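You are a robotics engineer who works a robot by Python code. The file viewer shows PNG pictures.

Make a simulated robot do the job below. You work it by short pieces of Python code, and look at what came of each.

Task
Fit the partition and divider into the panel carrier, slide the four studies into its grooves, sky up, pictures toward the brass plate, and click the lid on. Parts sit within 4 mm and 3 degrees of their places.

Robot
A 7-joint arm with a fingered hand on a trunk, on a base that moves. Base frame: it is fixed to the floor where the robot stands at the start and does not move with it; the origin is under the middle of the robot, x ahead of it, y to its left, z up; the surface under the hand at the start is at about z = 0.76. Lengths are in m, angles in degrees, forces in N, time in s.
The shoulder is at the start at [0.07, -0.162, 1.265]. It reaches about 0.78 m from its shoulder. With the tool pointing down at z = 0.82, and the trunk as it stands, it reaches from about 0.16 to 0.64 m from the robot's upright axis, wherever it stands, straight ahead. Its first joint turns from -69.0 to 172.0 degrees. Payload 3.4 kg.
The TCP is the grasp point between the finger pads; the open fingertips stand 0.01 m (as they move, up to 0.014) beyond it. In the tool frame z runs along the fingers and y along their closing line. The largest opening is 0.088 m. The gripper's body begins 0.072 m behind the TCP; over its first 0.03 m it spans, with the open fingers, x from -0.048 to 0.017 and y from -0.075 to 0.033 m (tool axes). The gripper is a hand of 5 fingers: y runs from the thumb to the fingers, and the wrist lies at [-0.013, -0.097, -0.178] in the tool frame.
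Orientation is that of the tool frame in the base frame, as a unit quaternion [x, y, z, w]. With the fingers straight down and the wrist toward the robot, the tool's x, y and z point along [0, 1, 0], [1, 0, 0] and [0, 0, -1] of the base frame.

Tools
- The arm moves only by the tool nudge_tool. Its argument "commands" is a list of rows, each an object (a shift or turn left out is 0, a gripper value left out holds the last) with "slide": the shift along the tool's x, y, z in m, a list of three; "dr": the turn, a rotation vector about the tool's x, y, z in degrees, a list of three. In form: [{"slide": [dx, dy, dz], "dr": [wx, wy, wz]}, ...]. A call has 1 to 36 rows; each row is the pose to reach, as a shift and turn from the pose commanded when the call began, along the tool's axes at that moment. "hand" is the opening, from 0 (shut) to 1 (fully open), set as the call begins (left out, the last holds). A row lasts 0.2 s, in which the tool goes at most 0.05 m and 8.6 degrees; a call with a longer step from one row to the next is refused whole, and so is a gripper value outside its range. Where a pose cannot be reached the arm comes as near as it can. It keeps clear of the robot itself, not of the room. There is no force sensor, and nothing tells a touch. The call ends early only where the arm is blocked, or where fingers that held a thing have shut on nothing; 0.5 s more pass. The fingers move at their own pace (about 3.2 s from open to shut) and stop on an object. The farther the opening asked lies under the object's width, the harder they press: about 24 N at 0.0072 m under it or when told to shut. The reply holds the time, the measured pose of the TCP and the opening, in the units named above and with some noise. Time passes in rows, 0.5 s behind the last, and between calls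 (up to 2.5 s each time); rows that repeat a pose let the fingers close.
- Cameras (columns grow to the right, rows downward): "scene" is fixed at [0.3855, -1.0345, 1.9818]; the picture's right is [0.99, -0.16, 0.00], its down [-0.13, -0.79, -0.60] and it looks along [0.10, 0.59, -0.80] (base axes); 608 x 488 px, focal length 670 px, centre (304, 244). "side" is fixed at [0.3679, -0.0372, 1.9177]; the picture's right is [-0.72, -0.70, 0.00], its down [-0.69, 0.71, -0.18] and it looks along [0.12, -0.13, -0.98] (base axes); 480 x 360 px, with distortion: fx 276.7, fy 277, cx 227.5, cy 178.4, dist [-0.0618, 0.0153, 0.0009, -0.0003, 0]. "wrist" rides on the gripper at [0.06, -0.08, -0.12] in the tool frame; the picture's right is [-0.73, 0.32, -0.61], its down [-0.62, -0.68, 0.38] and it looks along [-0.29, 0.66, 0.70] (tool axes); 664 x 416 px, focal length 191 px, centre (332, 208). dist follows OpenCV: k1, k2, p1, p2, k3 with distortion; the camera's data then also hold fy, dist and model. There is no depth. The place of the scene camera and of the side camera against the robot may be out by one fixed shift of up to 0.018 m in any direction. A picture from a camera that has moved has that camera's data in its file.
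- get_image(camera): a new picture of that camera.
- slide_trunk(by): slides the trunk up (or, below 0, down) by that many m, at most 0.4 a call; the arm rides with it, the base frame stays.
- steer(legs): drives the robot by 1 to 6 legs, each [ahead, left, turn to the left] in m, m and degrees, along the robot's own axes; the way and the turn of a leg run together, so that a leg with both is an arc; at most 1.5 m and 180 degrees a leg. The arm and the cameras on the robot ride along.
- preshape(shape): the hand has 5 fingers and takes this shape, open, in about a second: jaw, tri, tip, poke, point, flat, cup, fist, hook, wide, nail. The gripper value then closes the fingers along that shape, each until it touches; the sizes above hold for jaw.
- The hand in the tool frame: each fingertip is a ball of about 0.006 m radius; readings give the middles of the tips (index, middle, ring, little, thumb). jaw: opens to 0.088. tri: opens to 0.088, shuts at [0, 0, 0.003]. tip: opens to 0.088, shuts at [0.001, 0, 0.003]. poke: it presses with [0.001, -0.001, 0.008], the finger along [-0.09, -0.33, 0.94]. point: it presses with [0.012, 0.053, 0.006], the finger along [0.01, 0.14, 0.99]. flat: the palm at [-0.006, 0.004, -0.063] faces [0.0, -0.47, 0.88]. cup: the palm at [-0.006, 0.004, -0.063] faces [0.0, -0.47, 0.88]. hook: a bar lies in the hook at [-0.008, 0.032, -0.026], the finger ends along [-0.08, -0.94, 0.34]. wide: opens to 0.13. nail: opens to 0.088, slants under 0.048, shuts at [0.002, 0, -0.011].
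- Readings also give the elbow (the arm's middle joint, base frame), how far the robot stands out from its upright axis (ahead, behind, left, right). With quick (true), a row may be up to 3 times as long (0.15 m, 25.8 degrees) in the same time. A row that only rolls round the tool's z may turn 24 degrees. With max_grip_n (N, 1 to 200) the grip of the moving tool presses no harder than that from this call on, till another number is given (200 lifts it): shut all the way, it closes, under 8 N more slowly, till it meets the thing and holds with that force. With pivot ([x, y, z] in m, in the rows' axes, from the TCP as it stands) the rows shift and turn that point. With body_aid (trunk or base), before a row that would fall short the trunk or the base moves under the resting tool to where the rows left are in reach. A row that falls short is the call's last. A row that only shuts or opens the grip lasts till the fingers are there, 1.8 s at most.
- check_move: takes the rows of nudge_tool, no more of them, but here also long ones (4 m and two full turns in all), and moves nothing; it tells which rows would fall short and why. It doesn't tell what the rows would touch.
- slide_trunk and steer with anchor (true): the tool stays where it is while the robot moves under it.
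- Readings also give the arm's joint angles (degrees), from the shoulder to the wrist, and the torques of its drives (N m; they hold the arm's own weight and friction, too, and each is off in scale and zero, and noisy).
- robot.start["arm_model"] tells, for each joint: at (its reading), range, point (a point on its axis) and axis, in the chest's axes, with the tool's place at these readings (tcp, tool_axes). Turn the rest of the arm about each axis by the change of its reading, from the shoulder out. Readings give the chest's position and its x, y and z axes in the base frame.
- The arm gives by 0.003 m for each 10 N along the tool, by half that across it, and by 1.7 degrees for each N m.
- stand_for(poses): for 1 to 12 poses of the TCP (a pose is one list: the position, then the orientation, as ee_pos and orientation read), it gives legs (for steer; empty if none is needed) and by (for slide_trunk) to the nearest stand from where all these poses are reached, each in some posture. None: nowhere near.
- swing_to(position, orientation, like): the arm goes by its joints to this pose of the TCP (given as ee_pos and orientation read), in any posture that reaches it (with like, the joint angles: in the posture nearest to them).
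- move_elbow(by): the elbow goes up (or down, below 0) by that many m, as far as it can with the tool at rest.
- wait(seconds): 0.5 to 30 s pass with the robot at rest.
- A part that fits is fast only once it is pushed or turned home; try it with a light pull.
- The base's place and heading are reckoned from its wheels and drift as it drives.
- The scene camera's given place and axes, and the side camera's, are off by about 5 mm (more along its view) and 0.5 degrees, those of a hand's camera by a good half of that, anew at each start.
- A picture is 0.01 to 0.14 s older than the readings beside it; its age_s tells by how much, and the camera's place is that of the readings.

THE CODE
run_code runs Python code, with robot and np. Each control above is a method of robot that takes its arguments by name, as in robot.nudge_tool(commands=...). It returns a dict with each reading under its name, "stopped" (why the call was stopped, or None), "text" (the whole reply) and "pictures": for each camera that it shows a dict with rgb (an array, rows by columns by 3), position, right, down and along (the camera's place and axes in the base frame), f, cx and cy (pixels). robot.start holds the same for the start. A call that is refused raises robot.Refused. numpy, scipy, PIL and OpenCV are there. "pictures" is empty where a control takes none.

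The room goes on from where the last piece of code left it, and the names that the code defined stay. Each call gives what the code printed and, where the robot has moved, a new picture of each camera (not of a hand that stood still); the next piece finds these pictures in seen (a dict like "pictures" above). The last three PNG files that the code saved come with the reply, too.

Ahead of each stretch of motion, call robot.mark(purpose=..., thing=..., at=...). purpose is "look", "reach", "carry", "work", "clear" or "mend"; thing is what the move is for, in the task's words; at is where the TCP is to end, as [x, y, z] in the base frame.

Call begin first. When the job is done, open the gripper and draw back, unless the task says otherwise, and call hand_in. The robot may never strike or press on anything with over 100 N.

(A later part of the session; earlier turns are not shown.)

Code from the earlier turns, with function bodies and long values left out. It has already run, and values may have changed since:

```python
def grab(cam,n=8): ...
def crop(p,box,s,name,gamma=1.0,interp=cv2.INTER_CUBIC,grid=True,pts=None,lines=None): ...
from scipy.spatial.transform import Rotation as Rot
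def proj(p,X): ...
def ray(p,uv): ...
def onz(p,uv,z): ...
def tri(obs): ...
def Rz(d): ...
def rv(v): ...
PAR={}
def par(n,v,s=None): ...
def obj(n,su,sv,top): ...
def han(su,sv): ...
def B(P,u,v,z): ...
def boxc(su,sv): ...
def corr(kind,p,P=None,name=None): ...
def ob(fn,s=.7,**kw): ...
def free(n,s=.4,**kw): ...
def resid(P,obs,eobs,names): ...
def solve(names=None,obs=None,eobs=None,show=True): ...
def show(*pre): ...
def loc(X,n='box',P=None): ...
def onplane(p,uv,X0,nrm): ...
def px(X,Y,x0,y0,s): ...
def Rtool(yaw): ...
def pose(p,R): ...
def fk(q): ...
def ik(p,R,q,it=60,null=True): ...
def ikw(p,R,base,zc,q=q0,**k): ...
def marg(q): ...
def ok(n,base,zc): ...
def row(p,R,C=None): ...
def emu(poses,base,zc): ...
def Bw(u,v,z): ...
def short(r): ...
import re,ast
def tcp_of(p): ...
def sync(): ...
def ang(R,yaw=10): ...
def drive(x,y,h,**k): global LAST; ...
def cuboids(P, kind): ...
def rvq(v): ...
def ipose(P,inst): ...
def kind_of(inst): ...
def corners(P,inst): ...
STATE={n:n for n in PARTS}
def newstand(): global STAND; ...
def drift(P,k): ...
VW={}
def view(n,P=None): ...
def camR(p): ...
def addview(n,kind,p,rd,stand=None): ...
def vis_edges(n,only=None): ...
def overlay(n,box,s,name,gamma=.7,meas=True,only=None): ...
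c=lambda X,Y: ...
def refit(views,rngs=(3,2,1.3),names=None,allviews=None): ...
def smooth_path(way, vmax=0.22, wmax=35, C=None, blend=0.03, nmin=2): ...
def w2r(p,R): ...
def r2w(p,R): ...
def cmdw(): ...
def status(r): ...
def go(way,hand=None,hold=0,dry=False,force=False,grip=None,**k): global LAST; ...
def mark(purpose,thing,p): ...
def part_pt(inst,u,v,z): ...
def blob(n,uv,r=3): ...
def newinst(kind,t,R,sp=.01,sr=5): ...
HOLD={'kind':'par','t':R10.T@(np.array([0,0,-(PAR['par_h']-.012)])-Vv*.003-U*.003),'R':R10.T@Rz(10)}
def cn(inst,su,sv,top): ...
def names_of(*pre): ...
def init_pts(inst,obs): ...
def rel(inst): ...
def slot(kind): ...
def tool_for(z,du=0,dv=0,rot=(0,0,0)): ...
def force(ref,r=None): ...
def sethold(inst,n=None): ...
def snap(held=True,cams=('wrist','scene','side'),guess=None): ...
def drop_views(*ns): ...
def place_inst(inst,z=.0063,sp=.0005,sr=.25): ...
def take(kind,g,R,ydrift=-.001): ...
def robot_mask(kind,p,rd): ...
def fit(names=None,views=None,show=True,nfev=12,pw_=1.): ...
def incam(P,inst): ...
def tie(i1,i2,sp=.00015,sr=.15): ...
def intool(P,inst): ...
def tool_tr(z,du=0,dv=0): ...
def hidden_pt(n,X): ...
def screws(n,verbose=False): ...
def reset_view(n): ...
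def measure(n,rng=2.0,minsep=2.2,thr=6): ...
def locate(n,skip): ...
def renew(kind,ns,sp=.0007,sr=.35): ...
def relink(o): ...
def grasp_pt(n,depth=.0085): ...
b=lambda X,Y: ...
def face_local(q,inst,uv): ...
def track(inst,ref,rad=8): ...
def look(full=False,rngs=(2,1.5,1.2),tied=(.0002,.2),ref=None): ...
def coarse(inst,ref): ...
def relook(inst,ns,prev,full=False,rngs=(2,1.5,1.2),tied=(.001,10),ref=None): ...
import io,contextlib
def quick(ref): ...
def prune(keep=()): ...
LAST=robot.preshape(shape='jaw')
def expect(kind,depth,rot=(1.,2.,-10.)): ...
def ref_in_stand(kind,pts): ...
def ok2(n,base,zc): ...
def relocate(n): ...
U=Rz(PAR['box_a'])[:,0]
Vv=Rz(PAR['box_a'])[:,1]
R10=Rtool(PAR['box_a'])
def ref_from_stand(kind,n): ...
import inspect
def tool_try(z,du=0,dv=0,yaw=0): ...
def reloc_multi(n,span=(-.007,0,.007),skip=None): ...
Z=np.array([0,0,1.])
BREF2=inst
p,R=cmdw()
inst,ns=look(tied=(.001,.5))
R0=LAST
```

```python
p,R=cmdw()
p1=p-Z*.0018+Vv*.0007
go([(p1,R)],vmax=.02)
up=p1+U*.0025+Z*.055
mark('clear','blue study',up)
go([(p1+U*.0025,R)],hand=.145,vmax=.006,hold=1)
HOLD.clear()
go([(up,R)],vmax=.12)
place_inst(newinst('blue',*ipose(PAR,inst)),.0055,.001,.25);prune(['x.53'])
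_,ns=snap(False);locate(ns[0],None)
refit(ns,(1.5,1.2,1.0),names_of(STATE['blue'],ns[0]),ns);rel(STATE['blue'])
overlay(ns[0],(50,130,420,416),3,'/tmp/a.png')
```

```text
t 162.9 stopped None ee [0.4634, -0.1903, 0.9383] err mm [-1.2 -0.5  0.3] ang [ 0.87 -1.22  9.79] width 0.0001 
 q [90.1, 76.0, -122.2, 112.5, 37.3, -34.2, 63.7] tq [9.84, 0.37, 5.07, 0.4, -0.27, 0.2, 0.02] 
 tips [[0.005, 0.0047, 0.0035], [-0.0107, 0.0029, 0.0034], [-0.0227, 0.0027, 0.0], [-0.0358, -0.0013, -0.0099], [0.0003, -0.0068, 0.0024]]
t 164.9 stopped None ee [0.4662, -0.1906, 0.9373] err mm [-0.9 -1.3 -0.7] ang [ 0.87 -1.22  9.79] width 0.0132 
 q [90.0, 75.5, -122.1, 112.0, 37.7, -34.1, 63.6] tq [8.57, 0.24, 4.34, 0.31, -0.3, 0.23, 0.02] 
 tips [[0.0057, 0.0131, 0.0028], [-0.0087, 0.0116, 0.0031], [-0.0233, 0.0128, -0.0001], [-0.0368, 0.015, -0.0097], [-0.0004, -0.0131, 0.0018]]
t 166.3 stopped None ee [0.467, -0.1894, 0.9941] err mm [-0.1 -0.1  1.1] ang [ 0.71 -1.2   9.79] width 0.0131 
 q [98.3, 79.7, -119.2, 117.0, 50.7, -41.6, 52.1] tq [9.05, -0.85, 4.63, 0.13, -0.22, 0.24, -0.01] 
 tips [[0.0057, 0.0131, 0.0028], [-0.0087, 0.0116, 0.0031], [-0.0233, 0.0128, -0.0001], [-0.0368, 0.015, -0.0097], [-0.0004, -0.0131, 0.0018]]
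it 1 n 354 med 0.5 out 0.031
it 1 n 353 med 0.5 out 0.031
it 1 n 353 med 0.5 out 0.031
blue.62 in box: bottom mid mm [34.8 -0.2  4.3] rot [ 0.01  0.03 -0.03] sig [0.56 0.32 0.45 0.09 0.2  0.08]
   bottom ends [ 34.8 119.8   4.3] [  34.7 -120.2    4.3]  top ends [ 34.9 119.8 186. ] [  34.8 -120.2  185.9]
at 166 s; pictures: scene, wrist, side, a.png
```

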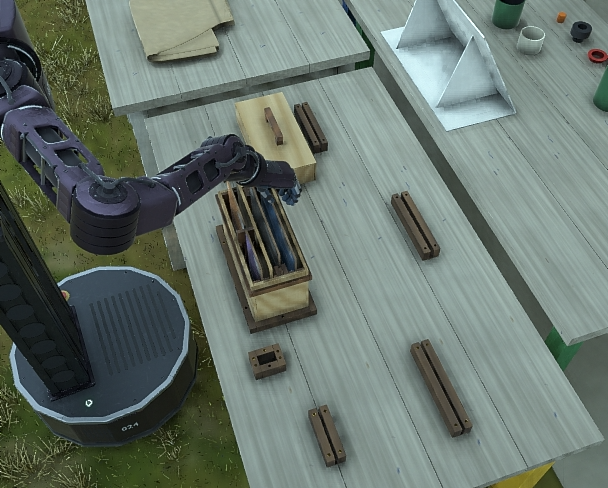

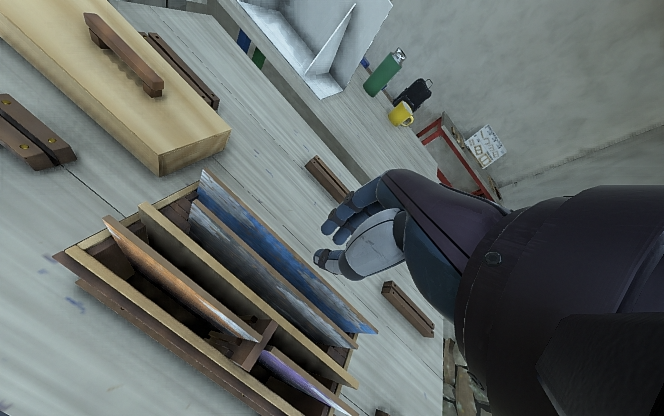

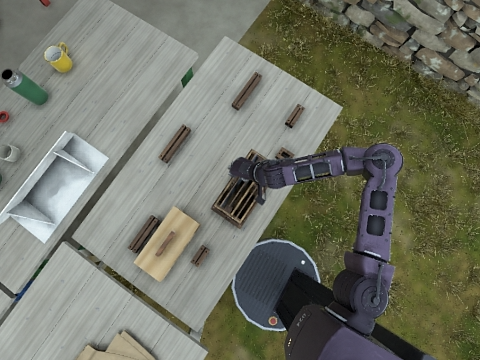

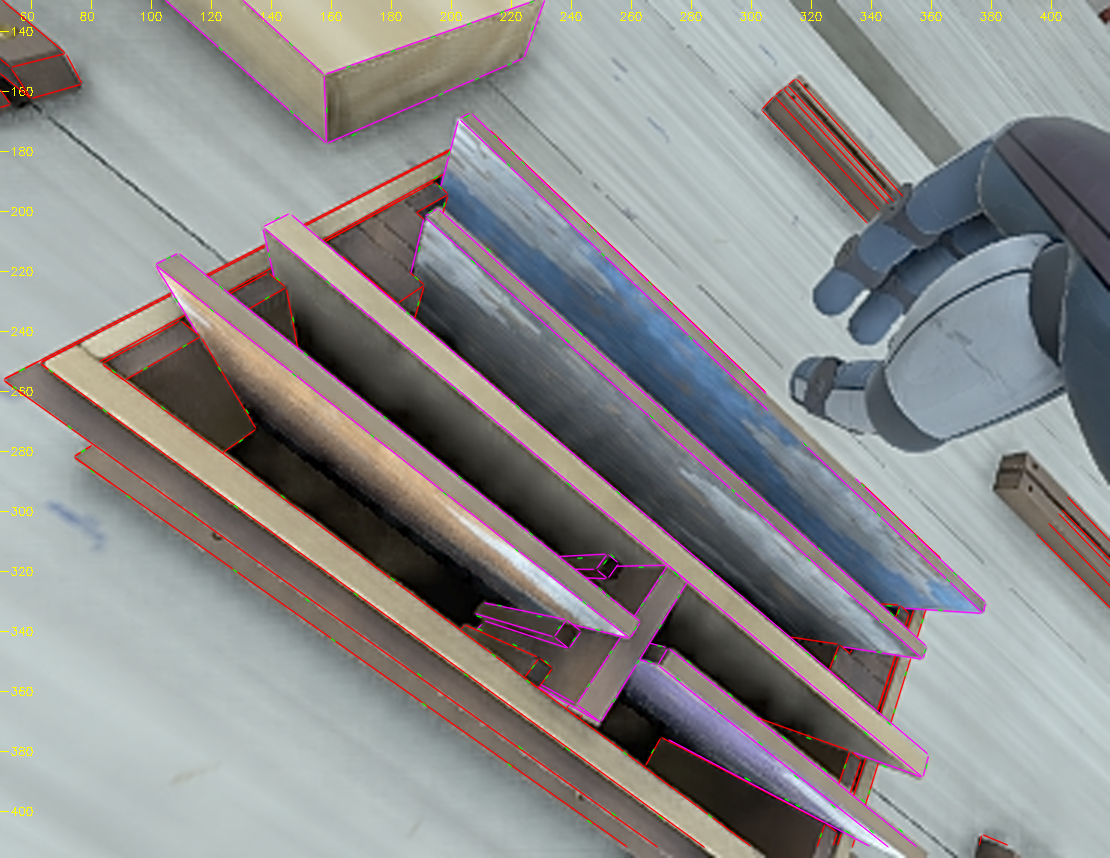

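```python
print(list(VW),STATE)
vs=[v for v in VW if v!='tool' and re.sub(r'\D','',v) and int(re.sub(r'\D','',v))>=43]
refit(vs,(1.3,1.0),names_of(*[STATE[k] for k in ('par','div','ora','pur','grey','blue')],*[v for v in vs if v[0]=='w']),vs)
for k in ('par','div','ora','pur','grey','blue'): rel(STATE[k]);print('   slot',np.round(np.array(slot(k))*1e3,1),'h',round(PAR[k+'_h']*1e3,1))
show('lid','han')
gl=part_pt('lid',0,.001,PAR['han_h']-.007)
for yw in (0,10,16):
    Ry=Rz(yw)@R10
    go([(gl+Z*.03,R10),(gl,R10),(gl+Z*.21,Ry),(Bw(0,0,gl[2]+.21),Ry),(Bw(0,0,gl[2]+.12),Ry)],dry=True,vmax=.24)
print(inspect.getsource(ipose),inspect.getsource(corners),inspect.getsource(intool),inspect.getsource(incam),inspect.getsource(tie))
```

```text
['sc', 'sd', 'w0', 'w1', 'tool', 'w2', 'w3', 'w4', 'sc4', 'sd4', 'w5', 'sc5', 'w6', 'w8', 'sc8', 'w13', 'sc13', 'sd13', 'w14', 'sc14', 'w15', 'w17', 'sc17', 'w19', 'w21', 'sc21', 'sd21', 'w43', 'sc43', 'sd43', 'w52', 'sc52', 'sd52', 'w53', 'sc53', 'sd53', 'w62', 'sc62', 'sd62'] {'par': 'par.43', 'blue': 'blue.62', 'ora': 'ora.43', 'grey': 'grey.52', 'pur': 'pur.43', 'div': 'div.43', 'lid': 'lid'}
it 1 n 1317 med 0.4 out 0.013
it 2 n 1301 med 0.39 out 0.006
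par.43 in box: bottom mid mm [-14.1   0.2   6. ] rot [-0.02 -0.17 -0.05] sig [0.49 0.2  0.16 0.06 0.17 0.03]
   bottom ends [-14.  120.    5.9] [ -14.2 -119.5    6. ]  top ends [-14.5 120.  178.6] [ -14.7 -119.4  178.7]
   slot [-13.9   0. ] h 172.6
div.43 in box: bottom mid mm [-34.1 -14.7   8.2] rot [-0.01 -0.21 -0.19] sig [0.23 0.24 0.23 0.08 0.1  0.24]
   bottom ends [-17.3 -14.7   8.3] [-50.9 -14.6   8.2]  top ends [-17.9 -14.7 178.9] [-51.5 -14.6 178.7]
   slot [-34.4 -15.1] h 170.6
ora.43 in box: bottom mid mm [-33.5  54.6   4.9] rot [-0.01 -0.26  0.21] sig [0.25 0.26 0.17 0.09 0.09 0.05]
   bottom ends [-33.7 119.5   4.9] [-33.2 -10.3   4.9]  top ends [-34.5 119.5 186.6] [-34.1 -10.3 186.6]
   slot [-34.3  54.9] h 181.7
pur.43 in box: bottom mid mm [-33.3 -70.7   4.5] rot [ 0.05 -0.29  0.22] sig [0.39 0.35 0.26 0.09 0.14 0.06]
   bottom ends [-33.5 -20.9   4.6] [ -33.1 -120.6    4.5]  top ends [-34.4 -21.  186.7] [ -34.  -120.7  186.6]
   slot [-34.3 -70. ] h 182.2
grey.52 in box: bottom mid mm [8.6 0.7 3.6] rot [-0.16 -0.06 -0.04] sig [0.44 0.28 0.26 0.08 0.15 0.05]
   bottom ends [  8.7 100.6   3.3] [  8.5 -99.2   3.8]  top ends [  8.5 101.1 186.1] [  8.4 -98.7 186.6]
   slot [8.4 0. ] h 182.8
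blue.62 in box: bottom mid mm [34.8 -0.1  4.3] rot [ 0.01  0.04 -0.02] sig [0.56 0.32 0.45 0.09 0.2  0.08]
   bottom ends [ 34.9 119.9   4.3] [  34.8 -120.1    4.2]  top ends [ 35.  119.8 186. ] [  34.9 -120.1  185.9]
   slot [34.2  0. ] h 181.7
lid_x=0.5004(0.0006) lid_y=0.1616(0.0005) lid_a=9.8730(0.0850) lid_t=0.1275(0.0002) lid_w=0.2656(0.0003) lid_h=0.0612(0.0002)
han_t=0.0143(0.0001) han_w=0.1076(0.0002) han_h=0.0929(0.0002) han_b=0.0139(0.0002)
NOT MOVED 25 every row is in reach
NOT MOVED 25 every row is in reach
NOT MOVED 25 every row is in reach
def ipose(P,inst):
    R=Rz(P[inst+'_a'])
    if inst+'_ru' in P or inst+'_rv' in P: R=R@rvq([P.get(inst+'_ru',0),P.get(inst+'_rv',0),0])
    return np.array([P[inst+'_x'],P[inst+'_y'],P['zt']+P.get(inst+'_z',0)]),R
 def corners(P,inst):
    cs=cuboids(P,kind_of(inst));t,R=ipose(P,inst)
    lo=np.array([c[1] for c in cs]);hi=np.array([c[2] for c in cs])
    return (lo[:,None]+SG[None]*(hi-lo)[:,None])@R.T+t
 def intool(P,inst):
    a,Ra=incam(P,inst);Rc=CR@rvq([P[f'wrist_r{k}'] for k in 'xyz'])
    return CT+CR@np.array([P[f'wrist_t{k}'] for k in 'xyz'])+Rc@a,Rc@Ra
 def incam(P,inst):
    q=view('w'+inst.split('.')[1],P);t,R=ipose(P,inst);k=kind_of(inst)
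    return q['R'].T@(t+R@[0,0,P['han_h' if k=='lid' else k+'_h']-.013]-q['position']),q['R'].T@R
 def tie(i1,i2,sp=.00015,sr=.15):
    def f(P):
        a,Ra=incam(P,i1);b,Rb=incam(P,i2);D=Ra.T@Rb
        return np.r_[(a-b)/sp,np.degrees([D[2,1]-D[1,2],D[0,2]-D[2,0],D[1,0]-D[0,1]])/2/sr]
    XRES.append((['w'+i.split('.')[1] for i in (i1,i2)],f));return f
at 166 s; pictures: scene, wrist, side
```

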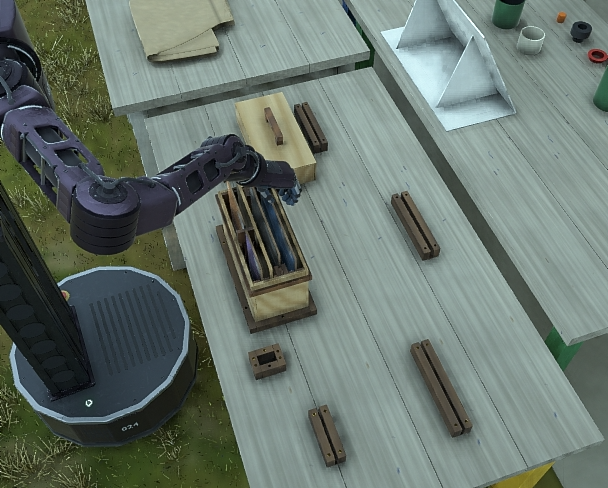

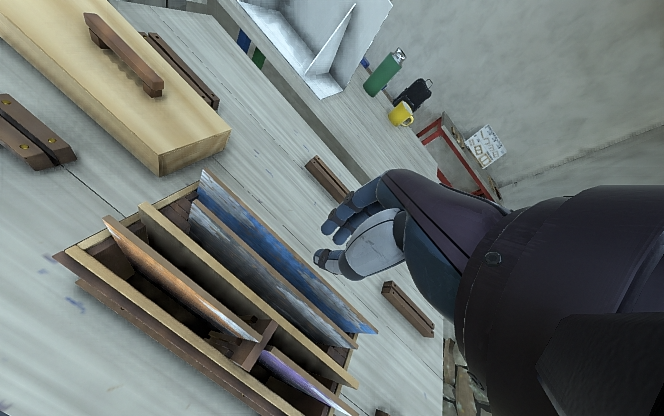

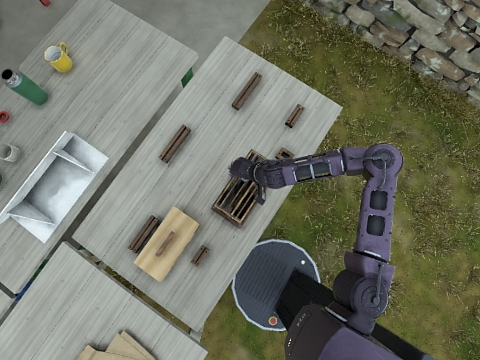

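```python
mark('reach','lid',gl)
p,R=cmdw()
mid=Bw(.08,.22,p[2]-.01)
go([(mid,Rz(3)@R10),(gl+Z*.06,R10),(gl+Z*.028,R10)],hand=.48,vmax=.2,blend=.03)
_,ns=snap(False);locate(ns[0],None);show(ns[0])
overlay(ns[0],(0,0,664,416),2,'/tmp/a.png')
```

```text
t 170.0 stopped None ee [0.4961, 0.1701, 0.8748] err mm [-0.4 -1.  -0.1] ang [-0.15  0.18  0.71] width 0.0413 
 q [75.6, 7.8, -112.1, 70.0, 41.3, -57.5, 93.0] tq [17.56, 0.23, 3.71, -0.08, -0.53, -0.04, 0.04] 
 tips [[0.0053, 0.0268, 0.0035], [-0.0091, 0.0275, 0.003], [-0.0223, 0.0266, 0.0002], [-0.0352, 0.029, -0.0111], [-0.0003, -0.0276, 0.0019]]
w63_dx=0.0003(0.0002) w63_ex=-0.0078(0.0525) w63_dy=0.0006(0.0003) w63_ey=-0.0137(0.0663) w63_dz=0.0007(0.0002) w63_ez=0.1124(0.0404)
at 170 s; pictures: scene, wrist, side, a.png
```

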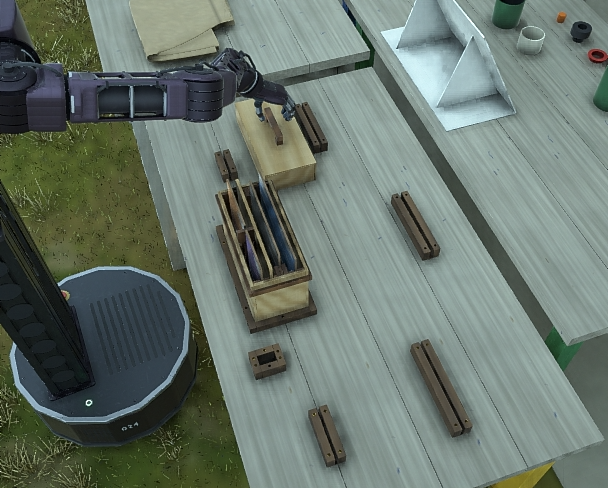

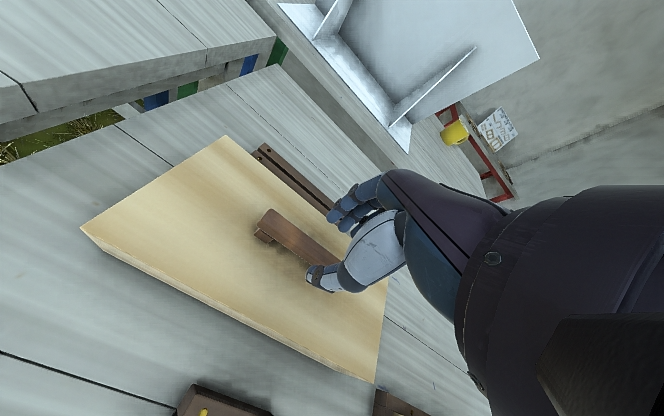

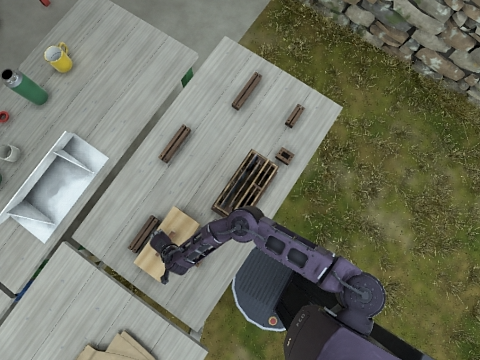

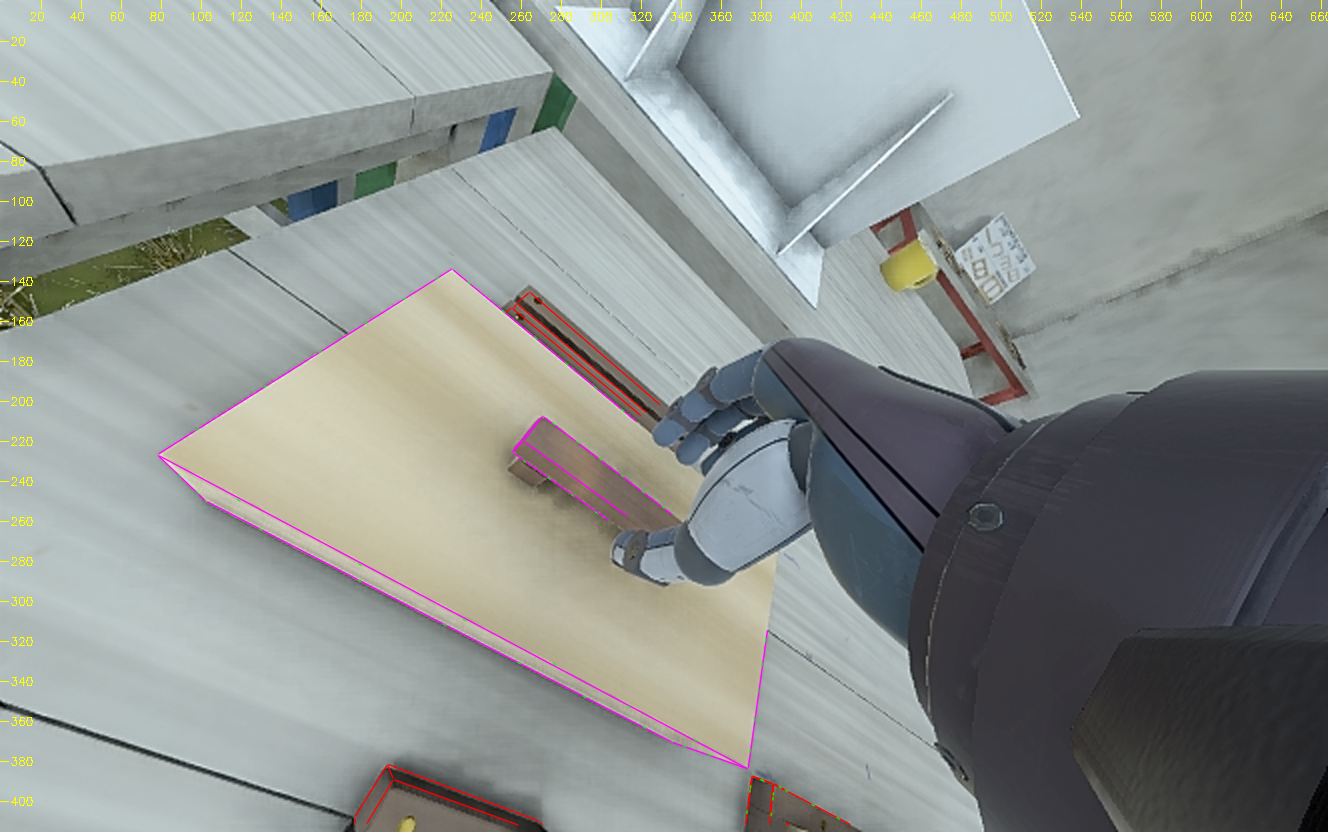

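```python
refit(ns,(1.3,),names_of('lid','han',ns[0]),None);show('lid','han',ns[0])
gl=part_pt('lid',0,.001,PAR['han_h']-.0065)-np.array([PAR[ns[0]+'_d'+a] for a in 'xyz'])*.7
take('lid',gl,R10,-.001)
go([(gl,R10)],vmax=.06)
go(None,hand=0,hold=1)
inst,ns=snap()
overlay(ns[0],(0,0,664,416),2,'/tmp/a.png',meas=False)
```

```text
it 1 n 5097 med 0.35 out 0.004
lid_x=0.5004(0.0000) lid_y=0.1616(0.0001) lid_a=9.8830(0.0222) lid_t=0.1275(0.0001) lid_w=0.2656(0.0001) lid_h=0.0611(0.0001)
han_t=0.0144(0.0001) han_w=0.1074(0.0002) han_h=0.0929(0.0001) han_b=0.0140(0.0002)
w63_dx=0.0003(0.0003) w63_ex=-0.0208(0.0539) w63_dy=0.0007(0.0003) w63_ey=-0.0190(0.0684) w63_dz=0.0006(0.0002) w63_ez=0.1028(0.0422)
t 171.3 stopped None ee [0.4962, 0.1708, 0.8469] err mm [-0.1  0.1 -0.1] ang [-0.15  0.18  0.71] width 0.0413 
 q [71.9, 6.1, -112.4, 64.6, 39.3, -54.6, 92.6] tq [16.58, -0.68, 3.37, -0.39, -0.54, 0.01, 0.02] 
 tips [[0.0053, 0.0268, 0.0035], [-0.0091, 0.0275, 0.003], [-0.0223, 0.0266, 0.0002], [-0.0352, 0.029, -0.0111], [-0.0003, -0.0276, 0.0019]]
t 173.5 stopped None ee [0.4949, 0.1704, 0.8449] err mm [-1.4 -0.3 -2.1] ang [-0.07  0.09  1.03] width 0.0065 
 q [71.9, 6.3, -112.4, 64.9, 39.2, -54.6, 92.6] tq [16.68, -0.35, 3.4, -0.07, -0.41, 0.06, 0.18] 
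 tips [[0.0042, 0.0092, 0.0038], [-0.0082, 0.0093, 0.0029], [-0.0231, 0.0092, -0.0006], [-0.0355, 0.008, -0.0112], [-0.0005, -0.0136, 0.0022]]
at 173 s; pictures: scene, wrist, side, a.png
```

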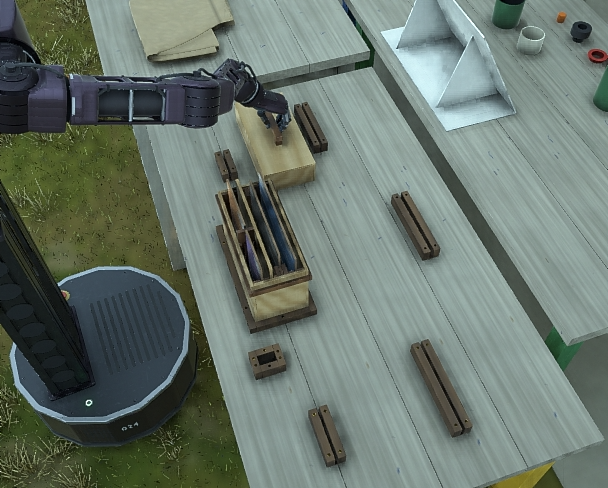

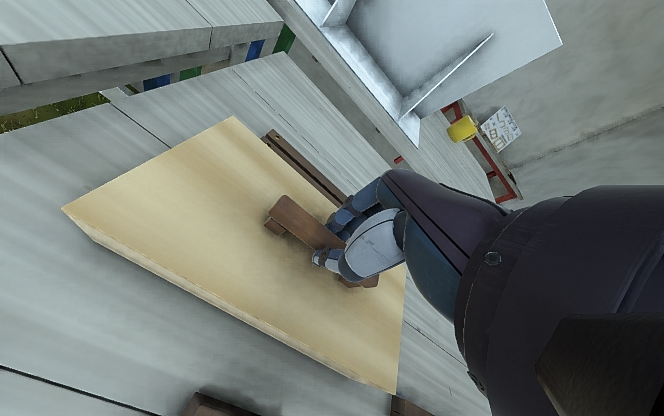

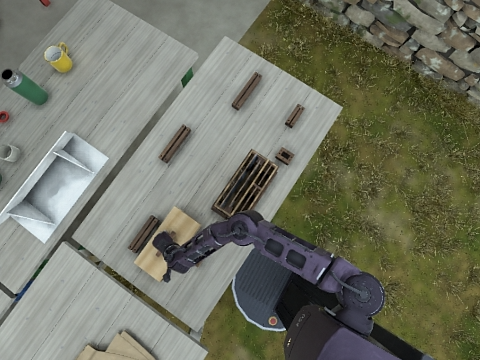

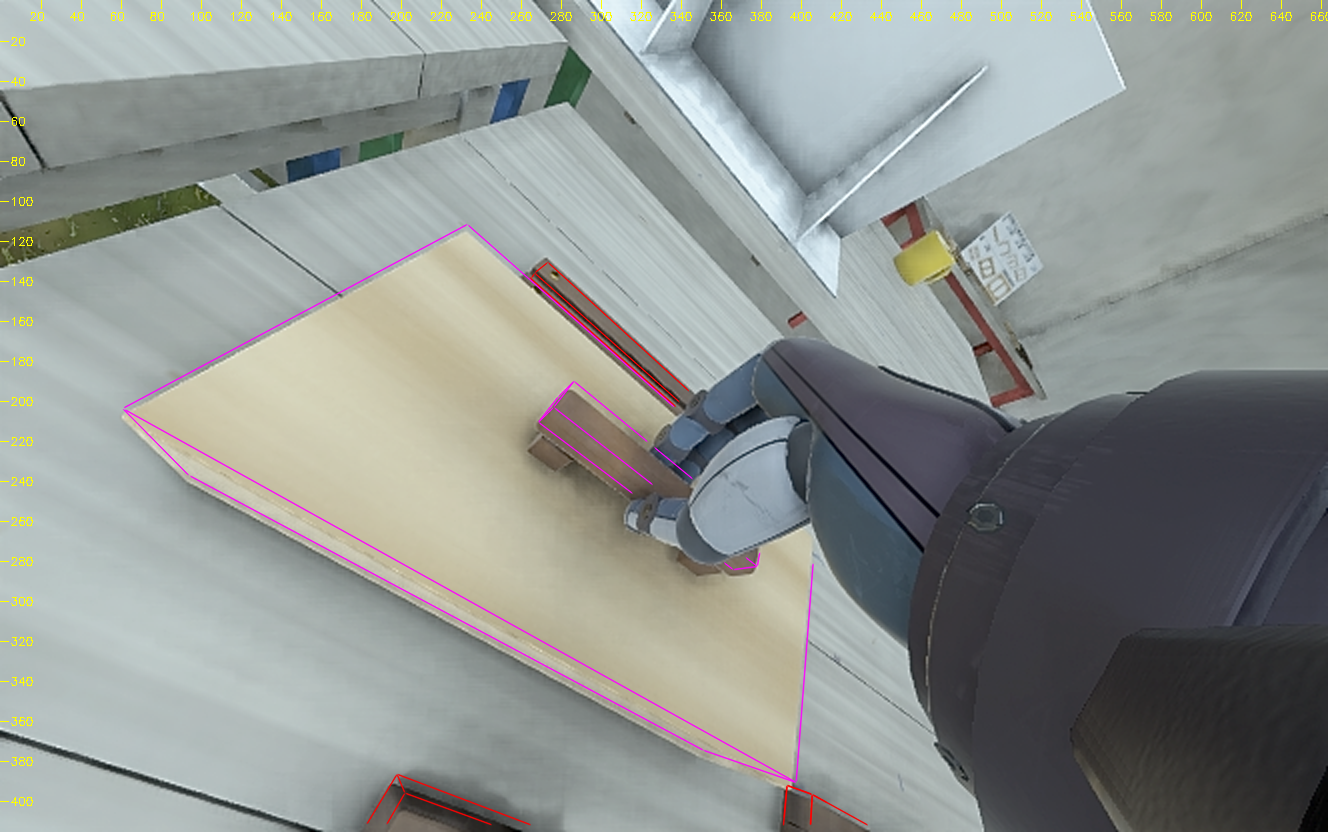

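```python
locate(ns[0],inst);inst,ns=relook(inst,ns,None,rngs=(4,3,2,1.3))
mark('carry','lid',tool_for(.1343)[0])
p,R=cmdw();Rl0=LAST
tgt=tool_for(.212)[0];dirn=(tgt-p)*[1,1,0];dirn/=np.linalg.norm(dirn)
go([(p+Z*.10,R),(p+Z*.212+dirn*.04,R)],vmax=.13,blend=.03)
inst,ns=look(tied=(.002,10),rngs=(5,4,3,2,1.3))
overlay(ns[0],(0,0,664,416),2,'/tmp/a.png')
overlay(ns[1],(180,20,360,220),5,'/tmp/c.png')
```

```text
lid.64 in box: bottom mid mm [131.7 348.   -0.5] rot [-0.06 -0.16 -0.28] sig [0.27 0.26 0.38 0.12 0.14 0.08]
   bottom ends [132.4 480.7  -0.7] [131.1 215.2  -0.4]  top ends [132.2 480.8  60.4] [130.9 215.2  60.7]
   hold t [-0.7 -1.3 86.5] rot [-0.06 -0.16 -0.28]
   slot [0. 0.]
t 176.2 stopped None ee [0.4902, 0.1304, 1.0607] err mm [ 0.9 -0.9  1.7] ang [-0.07  0.09  0.87] width 0.0055 
 q [99.8, 20.7, -108.4, 95.8, 59.2, -70.0, 89.4] tq [17.95, 0.06, 5.2, -1.26, -0.74, 0.0, 0.03] 
 tips [[0.004, 0.0102, 0.0037], [-0.0082, 0.0093, 0.0029], [-0.0234, 0.0085, 0.0003], [-0.0344, 0.0069, -0.0111], [-0.0002, -0.0138, 0.0015]]
   in tool [-0.2 -1.5  7. ] slip mm [0.44 0.64 0.54] deg [-0.67  1.7  -4.61]
lid.65 in box: bottom mid mm [117.  310.5 210.8] rot [-0.64  1.57 -5.3 ] sig [0.2  0.2  0.32 0.09 0.11 0.06]
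   bottom ends [129.2 442.7 209.2] [104.8 178.3 212.5]  top ends [130.9 443.3 270.3] [106.5 178.9 273.5]
   hold t [-0.8 -1.9 87.2] rot [-0.64  1.57 -5.3 ]
   slot [0. 0.]
at 176 s; pictures: scene, wrist, side, a.png, c.png
```

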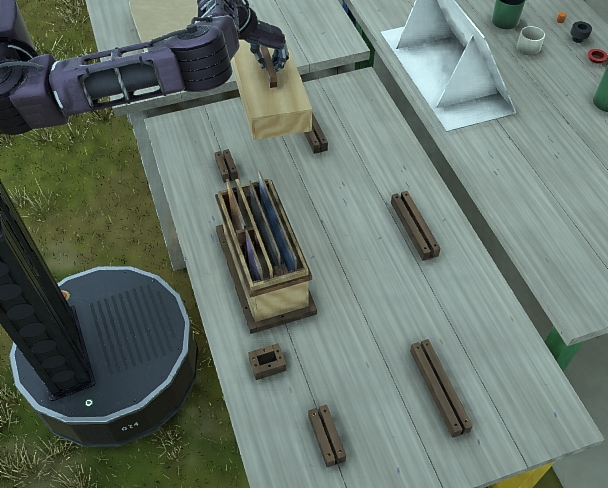

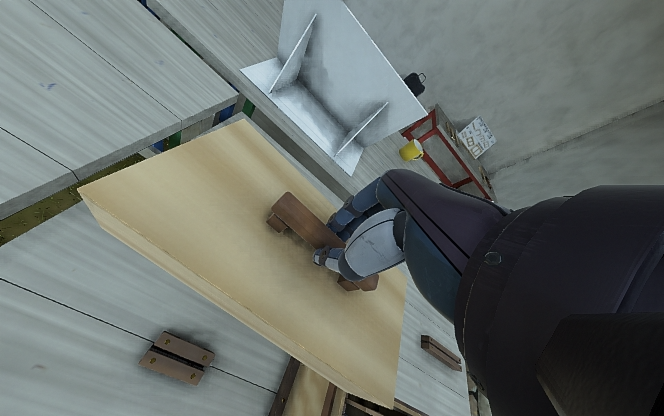

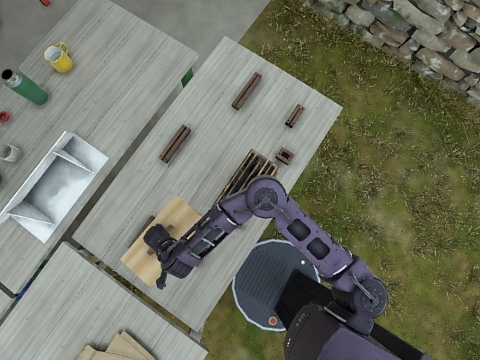

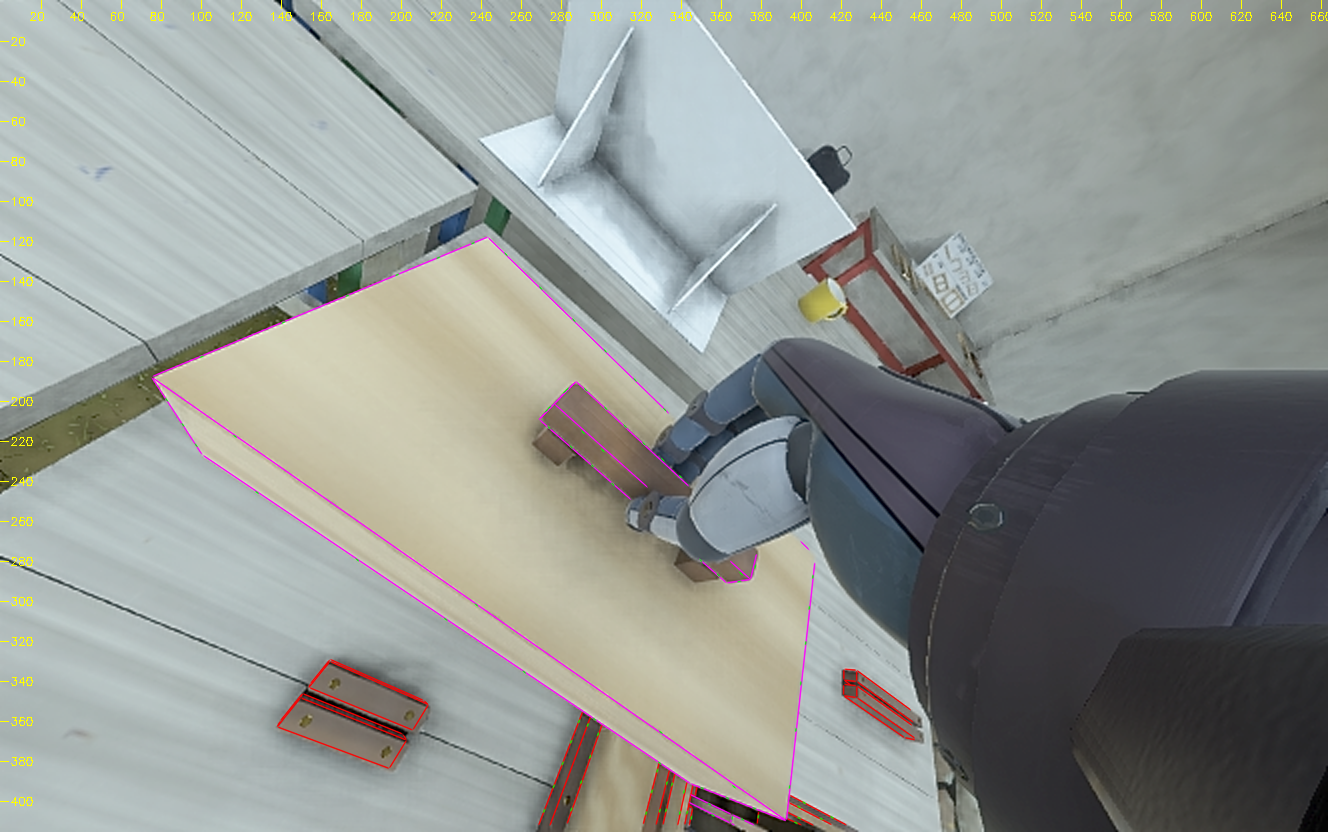

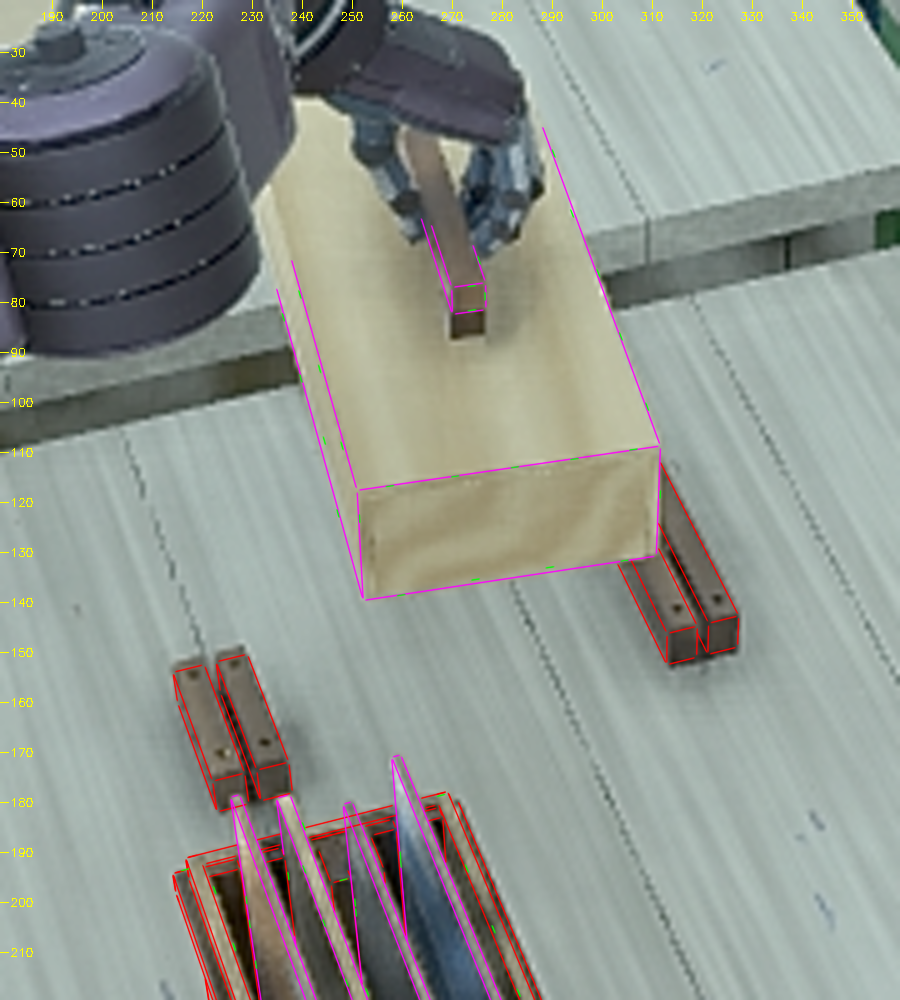

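```python
go([tool_for(.21),tool_for(.195)],vmax=.14,wmax=8,blend=.008)
inst,ns=look(tied=(.001,10),rngs=(4,3,2,1.3));show(ns[0])
overlay(ns[0],(0,0,664,416),2,'/tmp/a.png')
overlay(ns[1],(190,120,340,340),5,'/tmp/c.png')
```

```text
t 180.4 stopped None ee [0.4306, -0.1965, 1.0433] err mm [0.8 0.4 0.1] ang [ 0.75 -1.61  5.78] width 0.0055 
 q [107.2, 88.1, -117.5, 128.8, 54.1, -54.0, 52.7] tq [7.25, -2.46, 5.37, 0.19, -0.52, 0.52, 0.08] 
 tips [[0.0054, 0.0093, 0.0039], [-0.0085, 0.0077, 0.004], [-0.023, 0.0088, 0.0007], [-0.0349, 0.0073, -0.01], [-0.0014, -0.0134, 0.0034]]
   in tool [-0.9 -2.   6.8] slip mm [-0.69 -0.46 -0.12] deg [ 2.93 -0.71  4.02]
lid.66 in box: bottom mid mm [  1.2   4.8 195.7] rot [ 3.16 -0.92  3.77] sig [0.13 0.18 0.3  0.08 0.08 0.06]
   bottom ends [ -7.6 137.1 203. ] [  10.  -127.5  188.5]  top ends [ -8.5 133.7 264. ] [   9.1 -130.9  249.5]
   hold t [ 3.9 -0.2 86.6] rot [ 2.53  0.53 -1.56]
   slot [0. 0.]
w66_dx=0.0009(0.0003) w66_ex=0.1371(0.0495) w66_dy=0.0006(0.0003) w66_ey=0.1157(0.0523) w66_dz=-0.0003(0.0003) w66_ez=0.0954(0.0528)
at 180 s; pictures: scene, wrist, side, a.png, c.png
```

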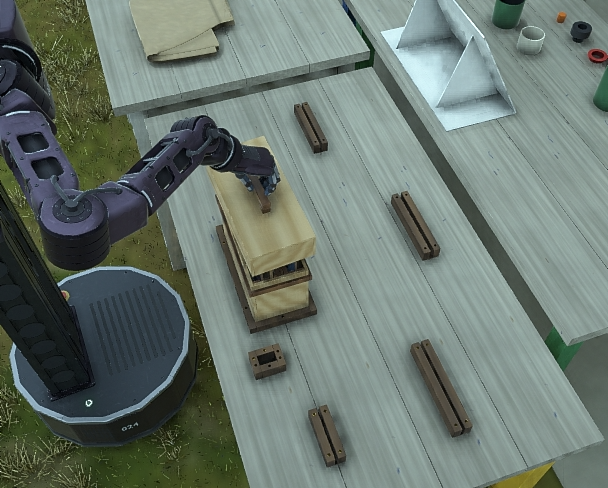

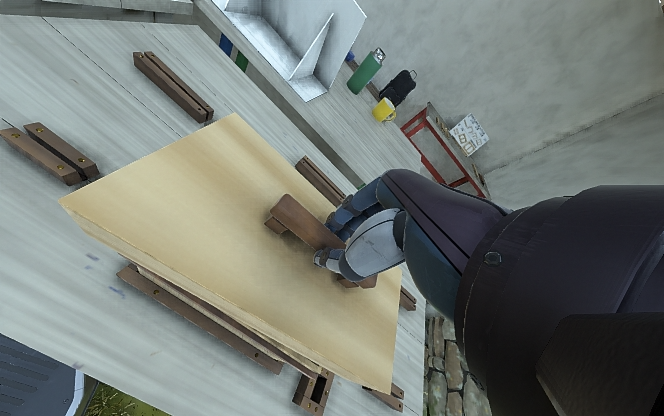

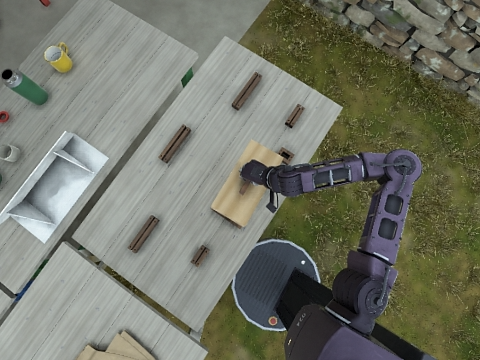

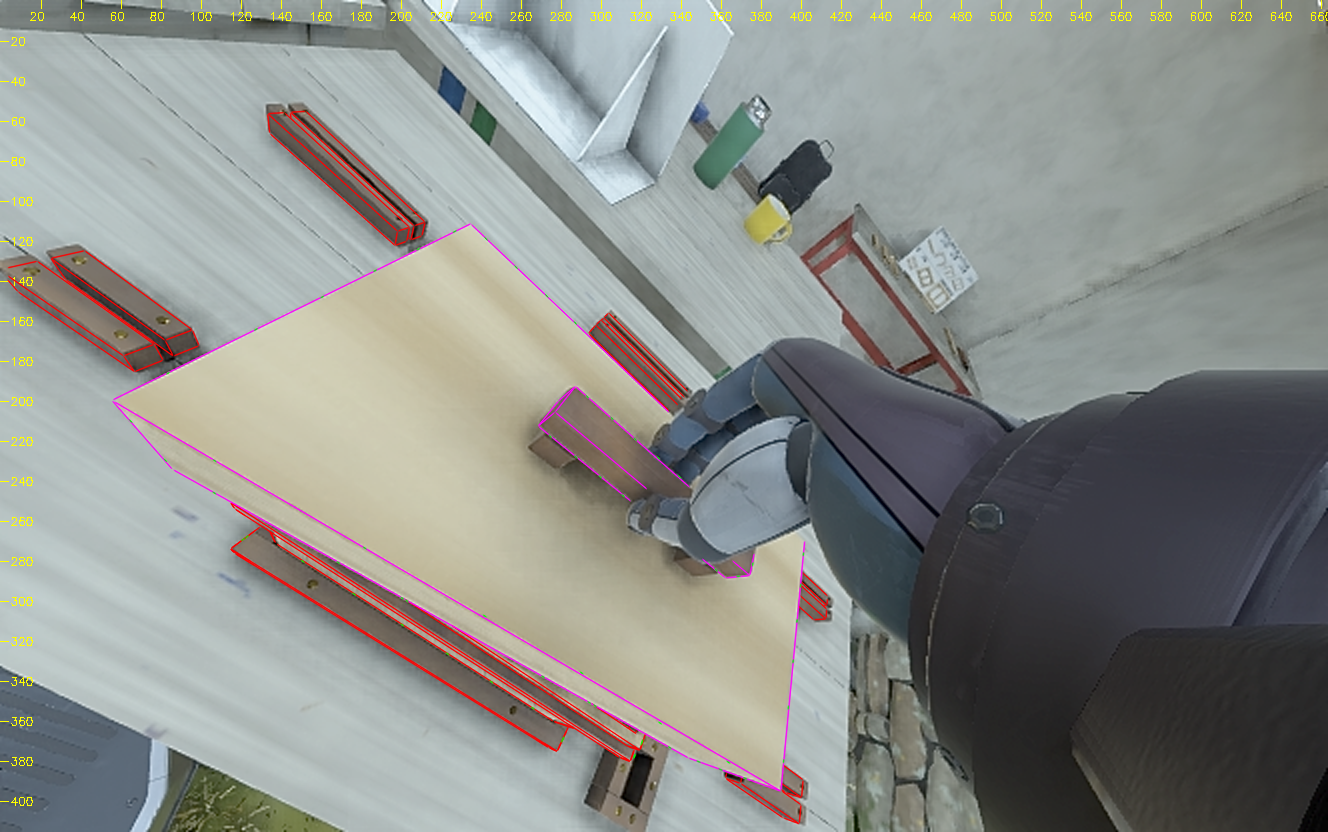

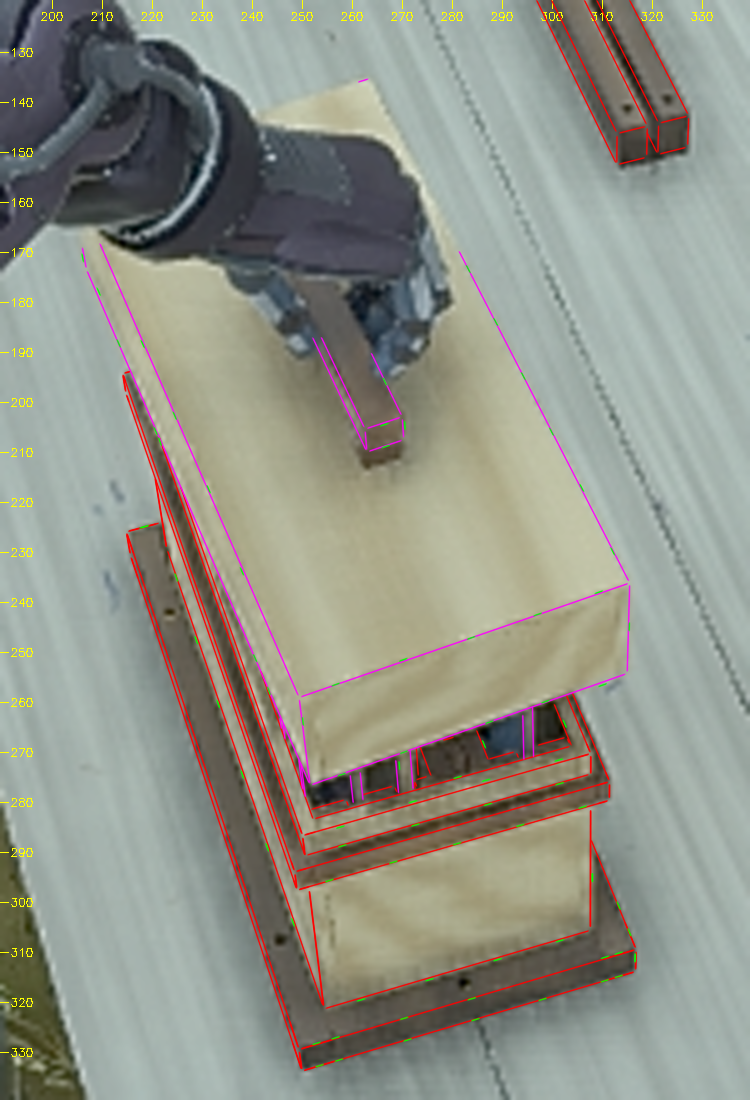

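```python
def lidq(rngs=(3,2,1.3)):
    with contextlib.redirect_stdout(io.StringIO()): inst,ns=look(tied=(.001,10),rngs=rngs)
    lidp(inst);return inst,ns
def lidp(inst):
    a,Ra=intool(PAR,inst);t,R=ipose(PAR,inst)
    print(inst,'t',LAST['t'],'mid',np.round(loc(t)*1e3,1),'rot',np.round(np.degrees(Rot.from_matrix(Rz(PAR['box_a']).T@R).as_rotvec()),2),'| in hand',np.round(np.degrees(Rot.from_matrix(Rtool(0)@Ra).as_rotvec()),1),np.round(a*1e3,1))
    print('   corner offsets',*[(nm,np.round((loc(cn(inst,su,sv,0)(PAR))-[su*PAR['lid_t']/2,sv*PAR['lid_w']/2,0])*1e3,1).tolist()) for nm,su,sv in (('FL',-1,1),('BL',1,1),('FR',-1,-1),('BR',1,-1))])
lidp(inst)
inst,ns=lidq()
inst,ns=lidq()
```

```text
lid.66 t 180.4 mid [  1.2   4.8 195.7] rot [ 3.16 -0.92  3.77] | in hand [ 2.3  0.6 -1.3] [-0.9 -2.   6.8]
   corner offsets ('FL', [-7.4, 0.1, 201.8]) ('BL', [-7.7, 8.4, 204.1]) ('FR', [10.1, 1.1, 187.3]) ('BR', [9.9, 9.4, 189.6])
lid.67 t 180.4 mid [  1.2   4.8 195.8] rot [ 3.18 -0.99  3.77] | in hand [ 2.3  0.5 -1.3] [-0.9 -2.1  6.8]
   corner offsets ('FL', [-7.4, 0.1, 201.8]) ('BL', [-7.7, 8.5, 204.2]) ('FR', [10.2, 1.1, 187.3]) ('BR', [9.9, 9.4, 189.7])
lid.68 t 180.4 mid [  1.2   4.8 195.8] rot [ 3.18 -0.99  3.77] | in hand [ 2.3  0.5 -1.3] [-0.9 -2.1  6.8]
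   corner offsets ('FL', [-7.4, 0.1, 201.8]) ('BL', [-7.7, 8.5, 204.3]) ('FR', [10.2, 1.1, 187.3]) ('BR', [9.9, 9.4, 189.7])
at 180 s; pictures: none, as the robot has not moved
```

```python
go([tool_for(.194),tool_for(.162)],vmax=.04,wmax=4,blend=.001)
inst,ns=lidq((5,4,3,2,1.3))
overlay(ns[0],(30,80,450,416),3,'/tmp/a.png')
overlay(ns[1],(190,120,340,340),5,'/tmp/c.png')
```

```text
t 183.2 stopped None ee [0.4304, -0.1956, 1.0093] err mm [ 0.5  1.2 -0.3] ang [-2.38 -0.2   2.34] width 0.0056 
 q [101.6, 84.0, -119.6, 128.4, 44.3, -55.4, 63.0] tq [7.91, -1.19, 5.02, 0.68, -0.65, 0.35, 0.07] 
 tips [[0.0054, 0.0093, 0.0039], [-0.0085, 0.0077, 0.004], [-0.023, 0.0088, 0.0007], [-0.0352, 0.0056, -0.0115], [0.0002, -0.0129, 0.0034]]
lid.69 t 183.2 mid [ -0.5   0.1 161.7] rot [-0.55  0.44 -1.27] | in hand [ 1.7  0.6 -3. ] [-0.5 -1.8  6.9]
   corner offsets ('FL', [2.5, 1.5, 160.9]) ('BL', [2.4, -1.3, 159.9]) ('FR', [-3.4, 1.6, 163.5]) ('BR', [-3.4, -1.3, 162.5])
at 183 s; pictures: scene, wrist, side, a.png, c.png
```

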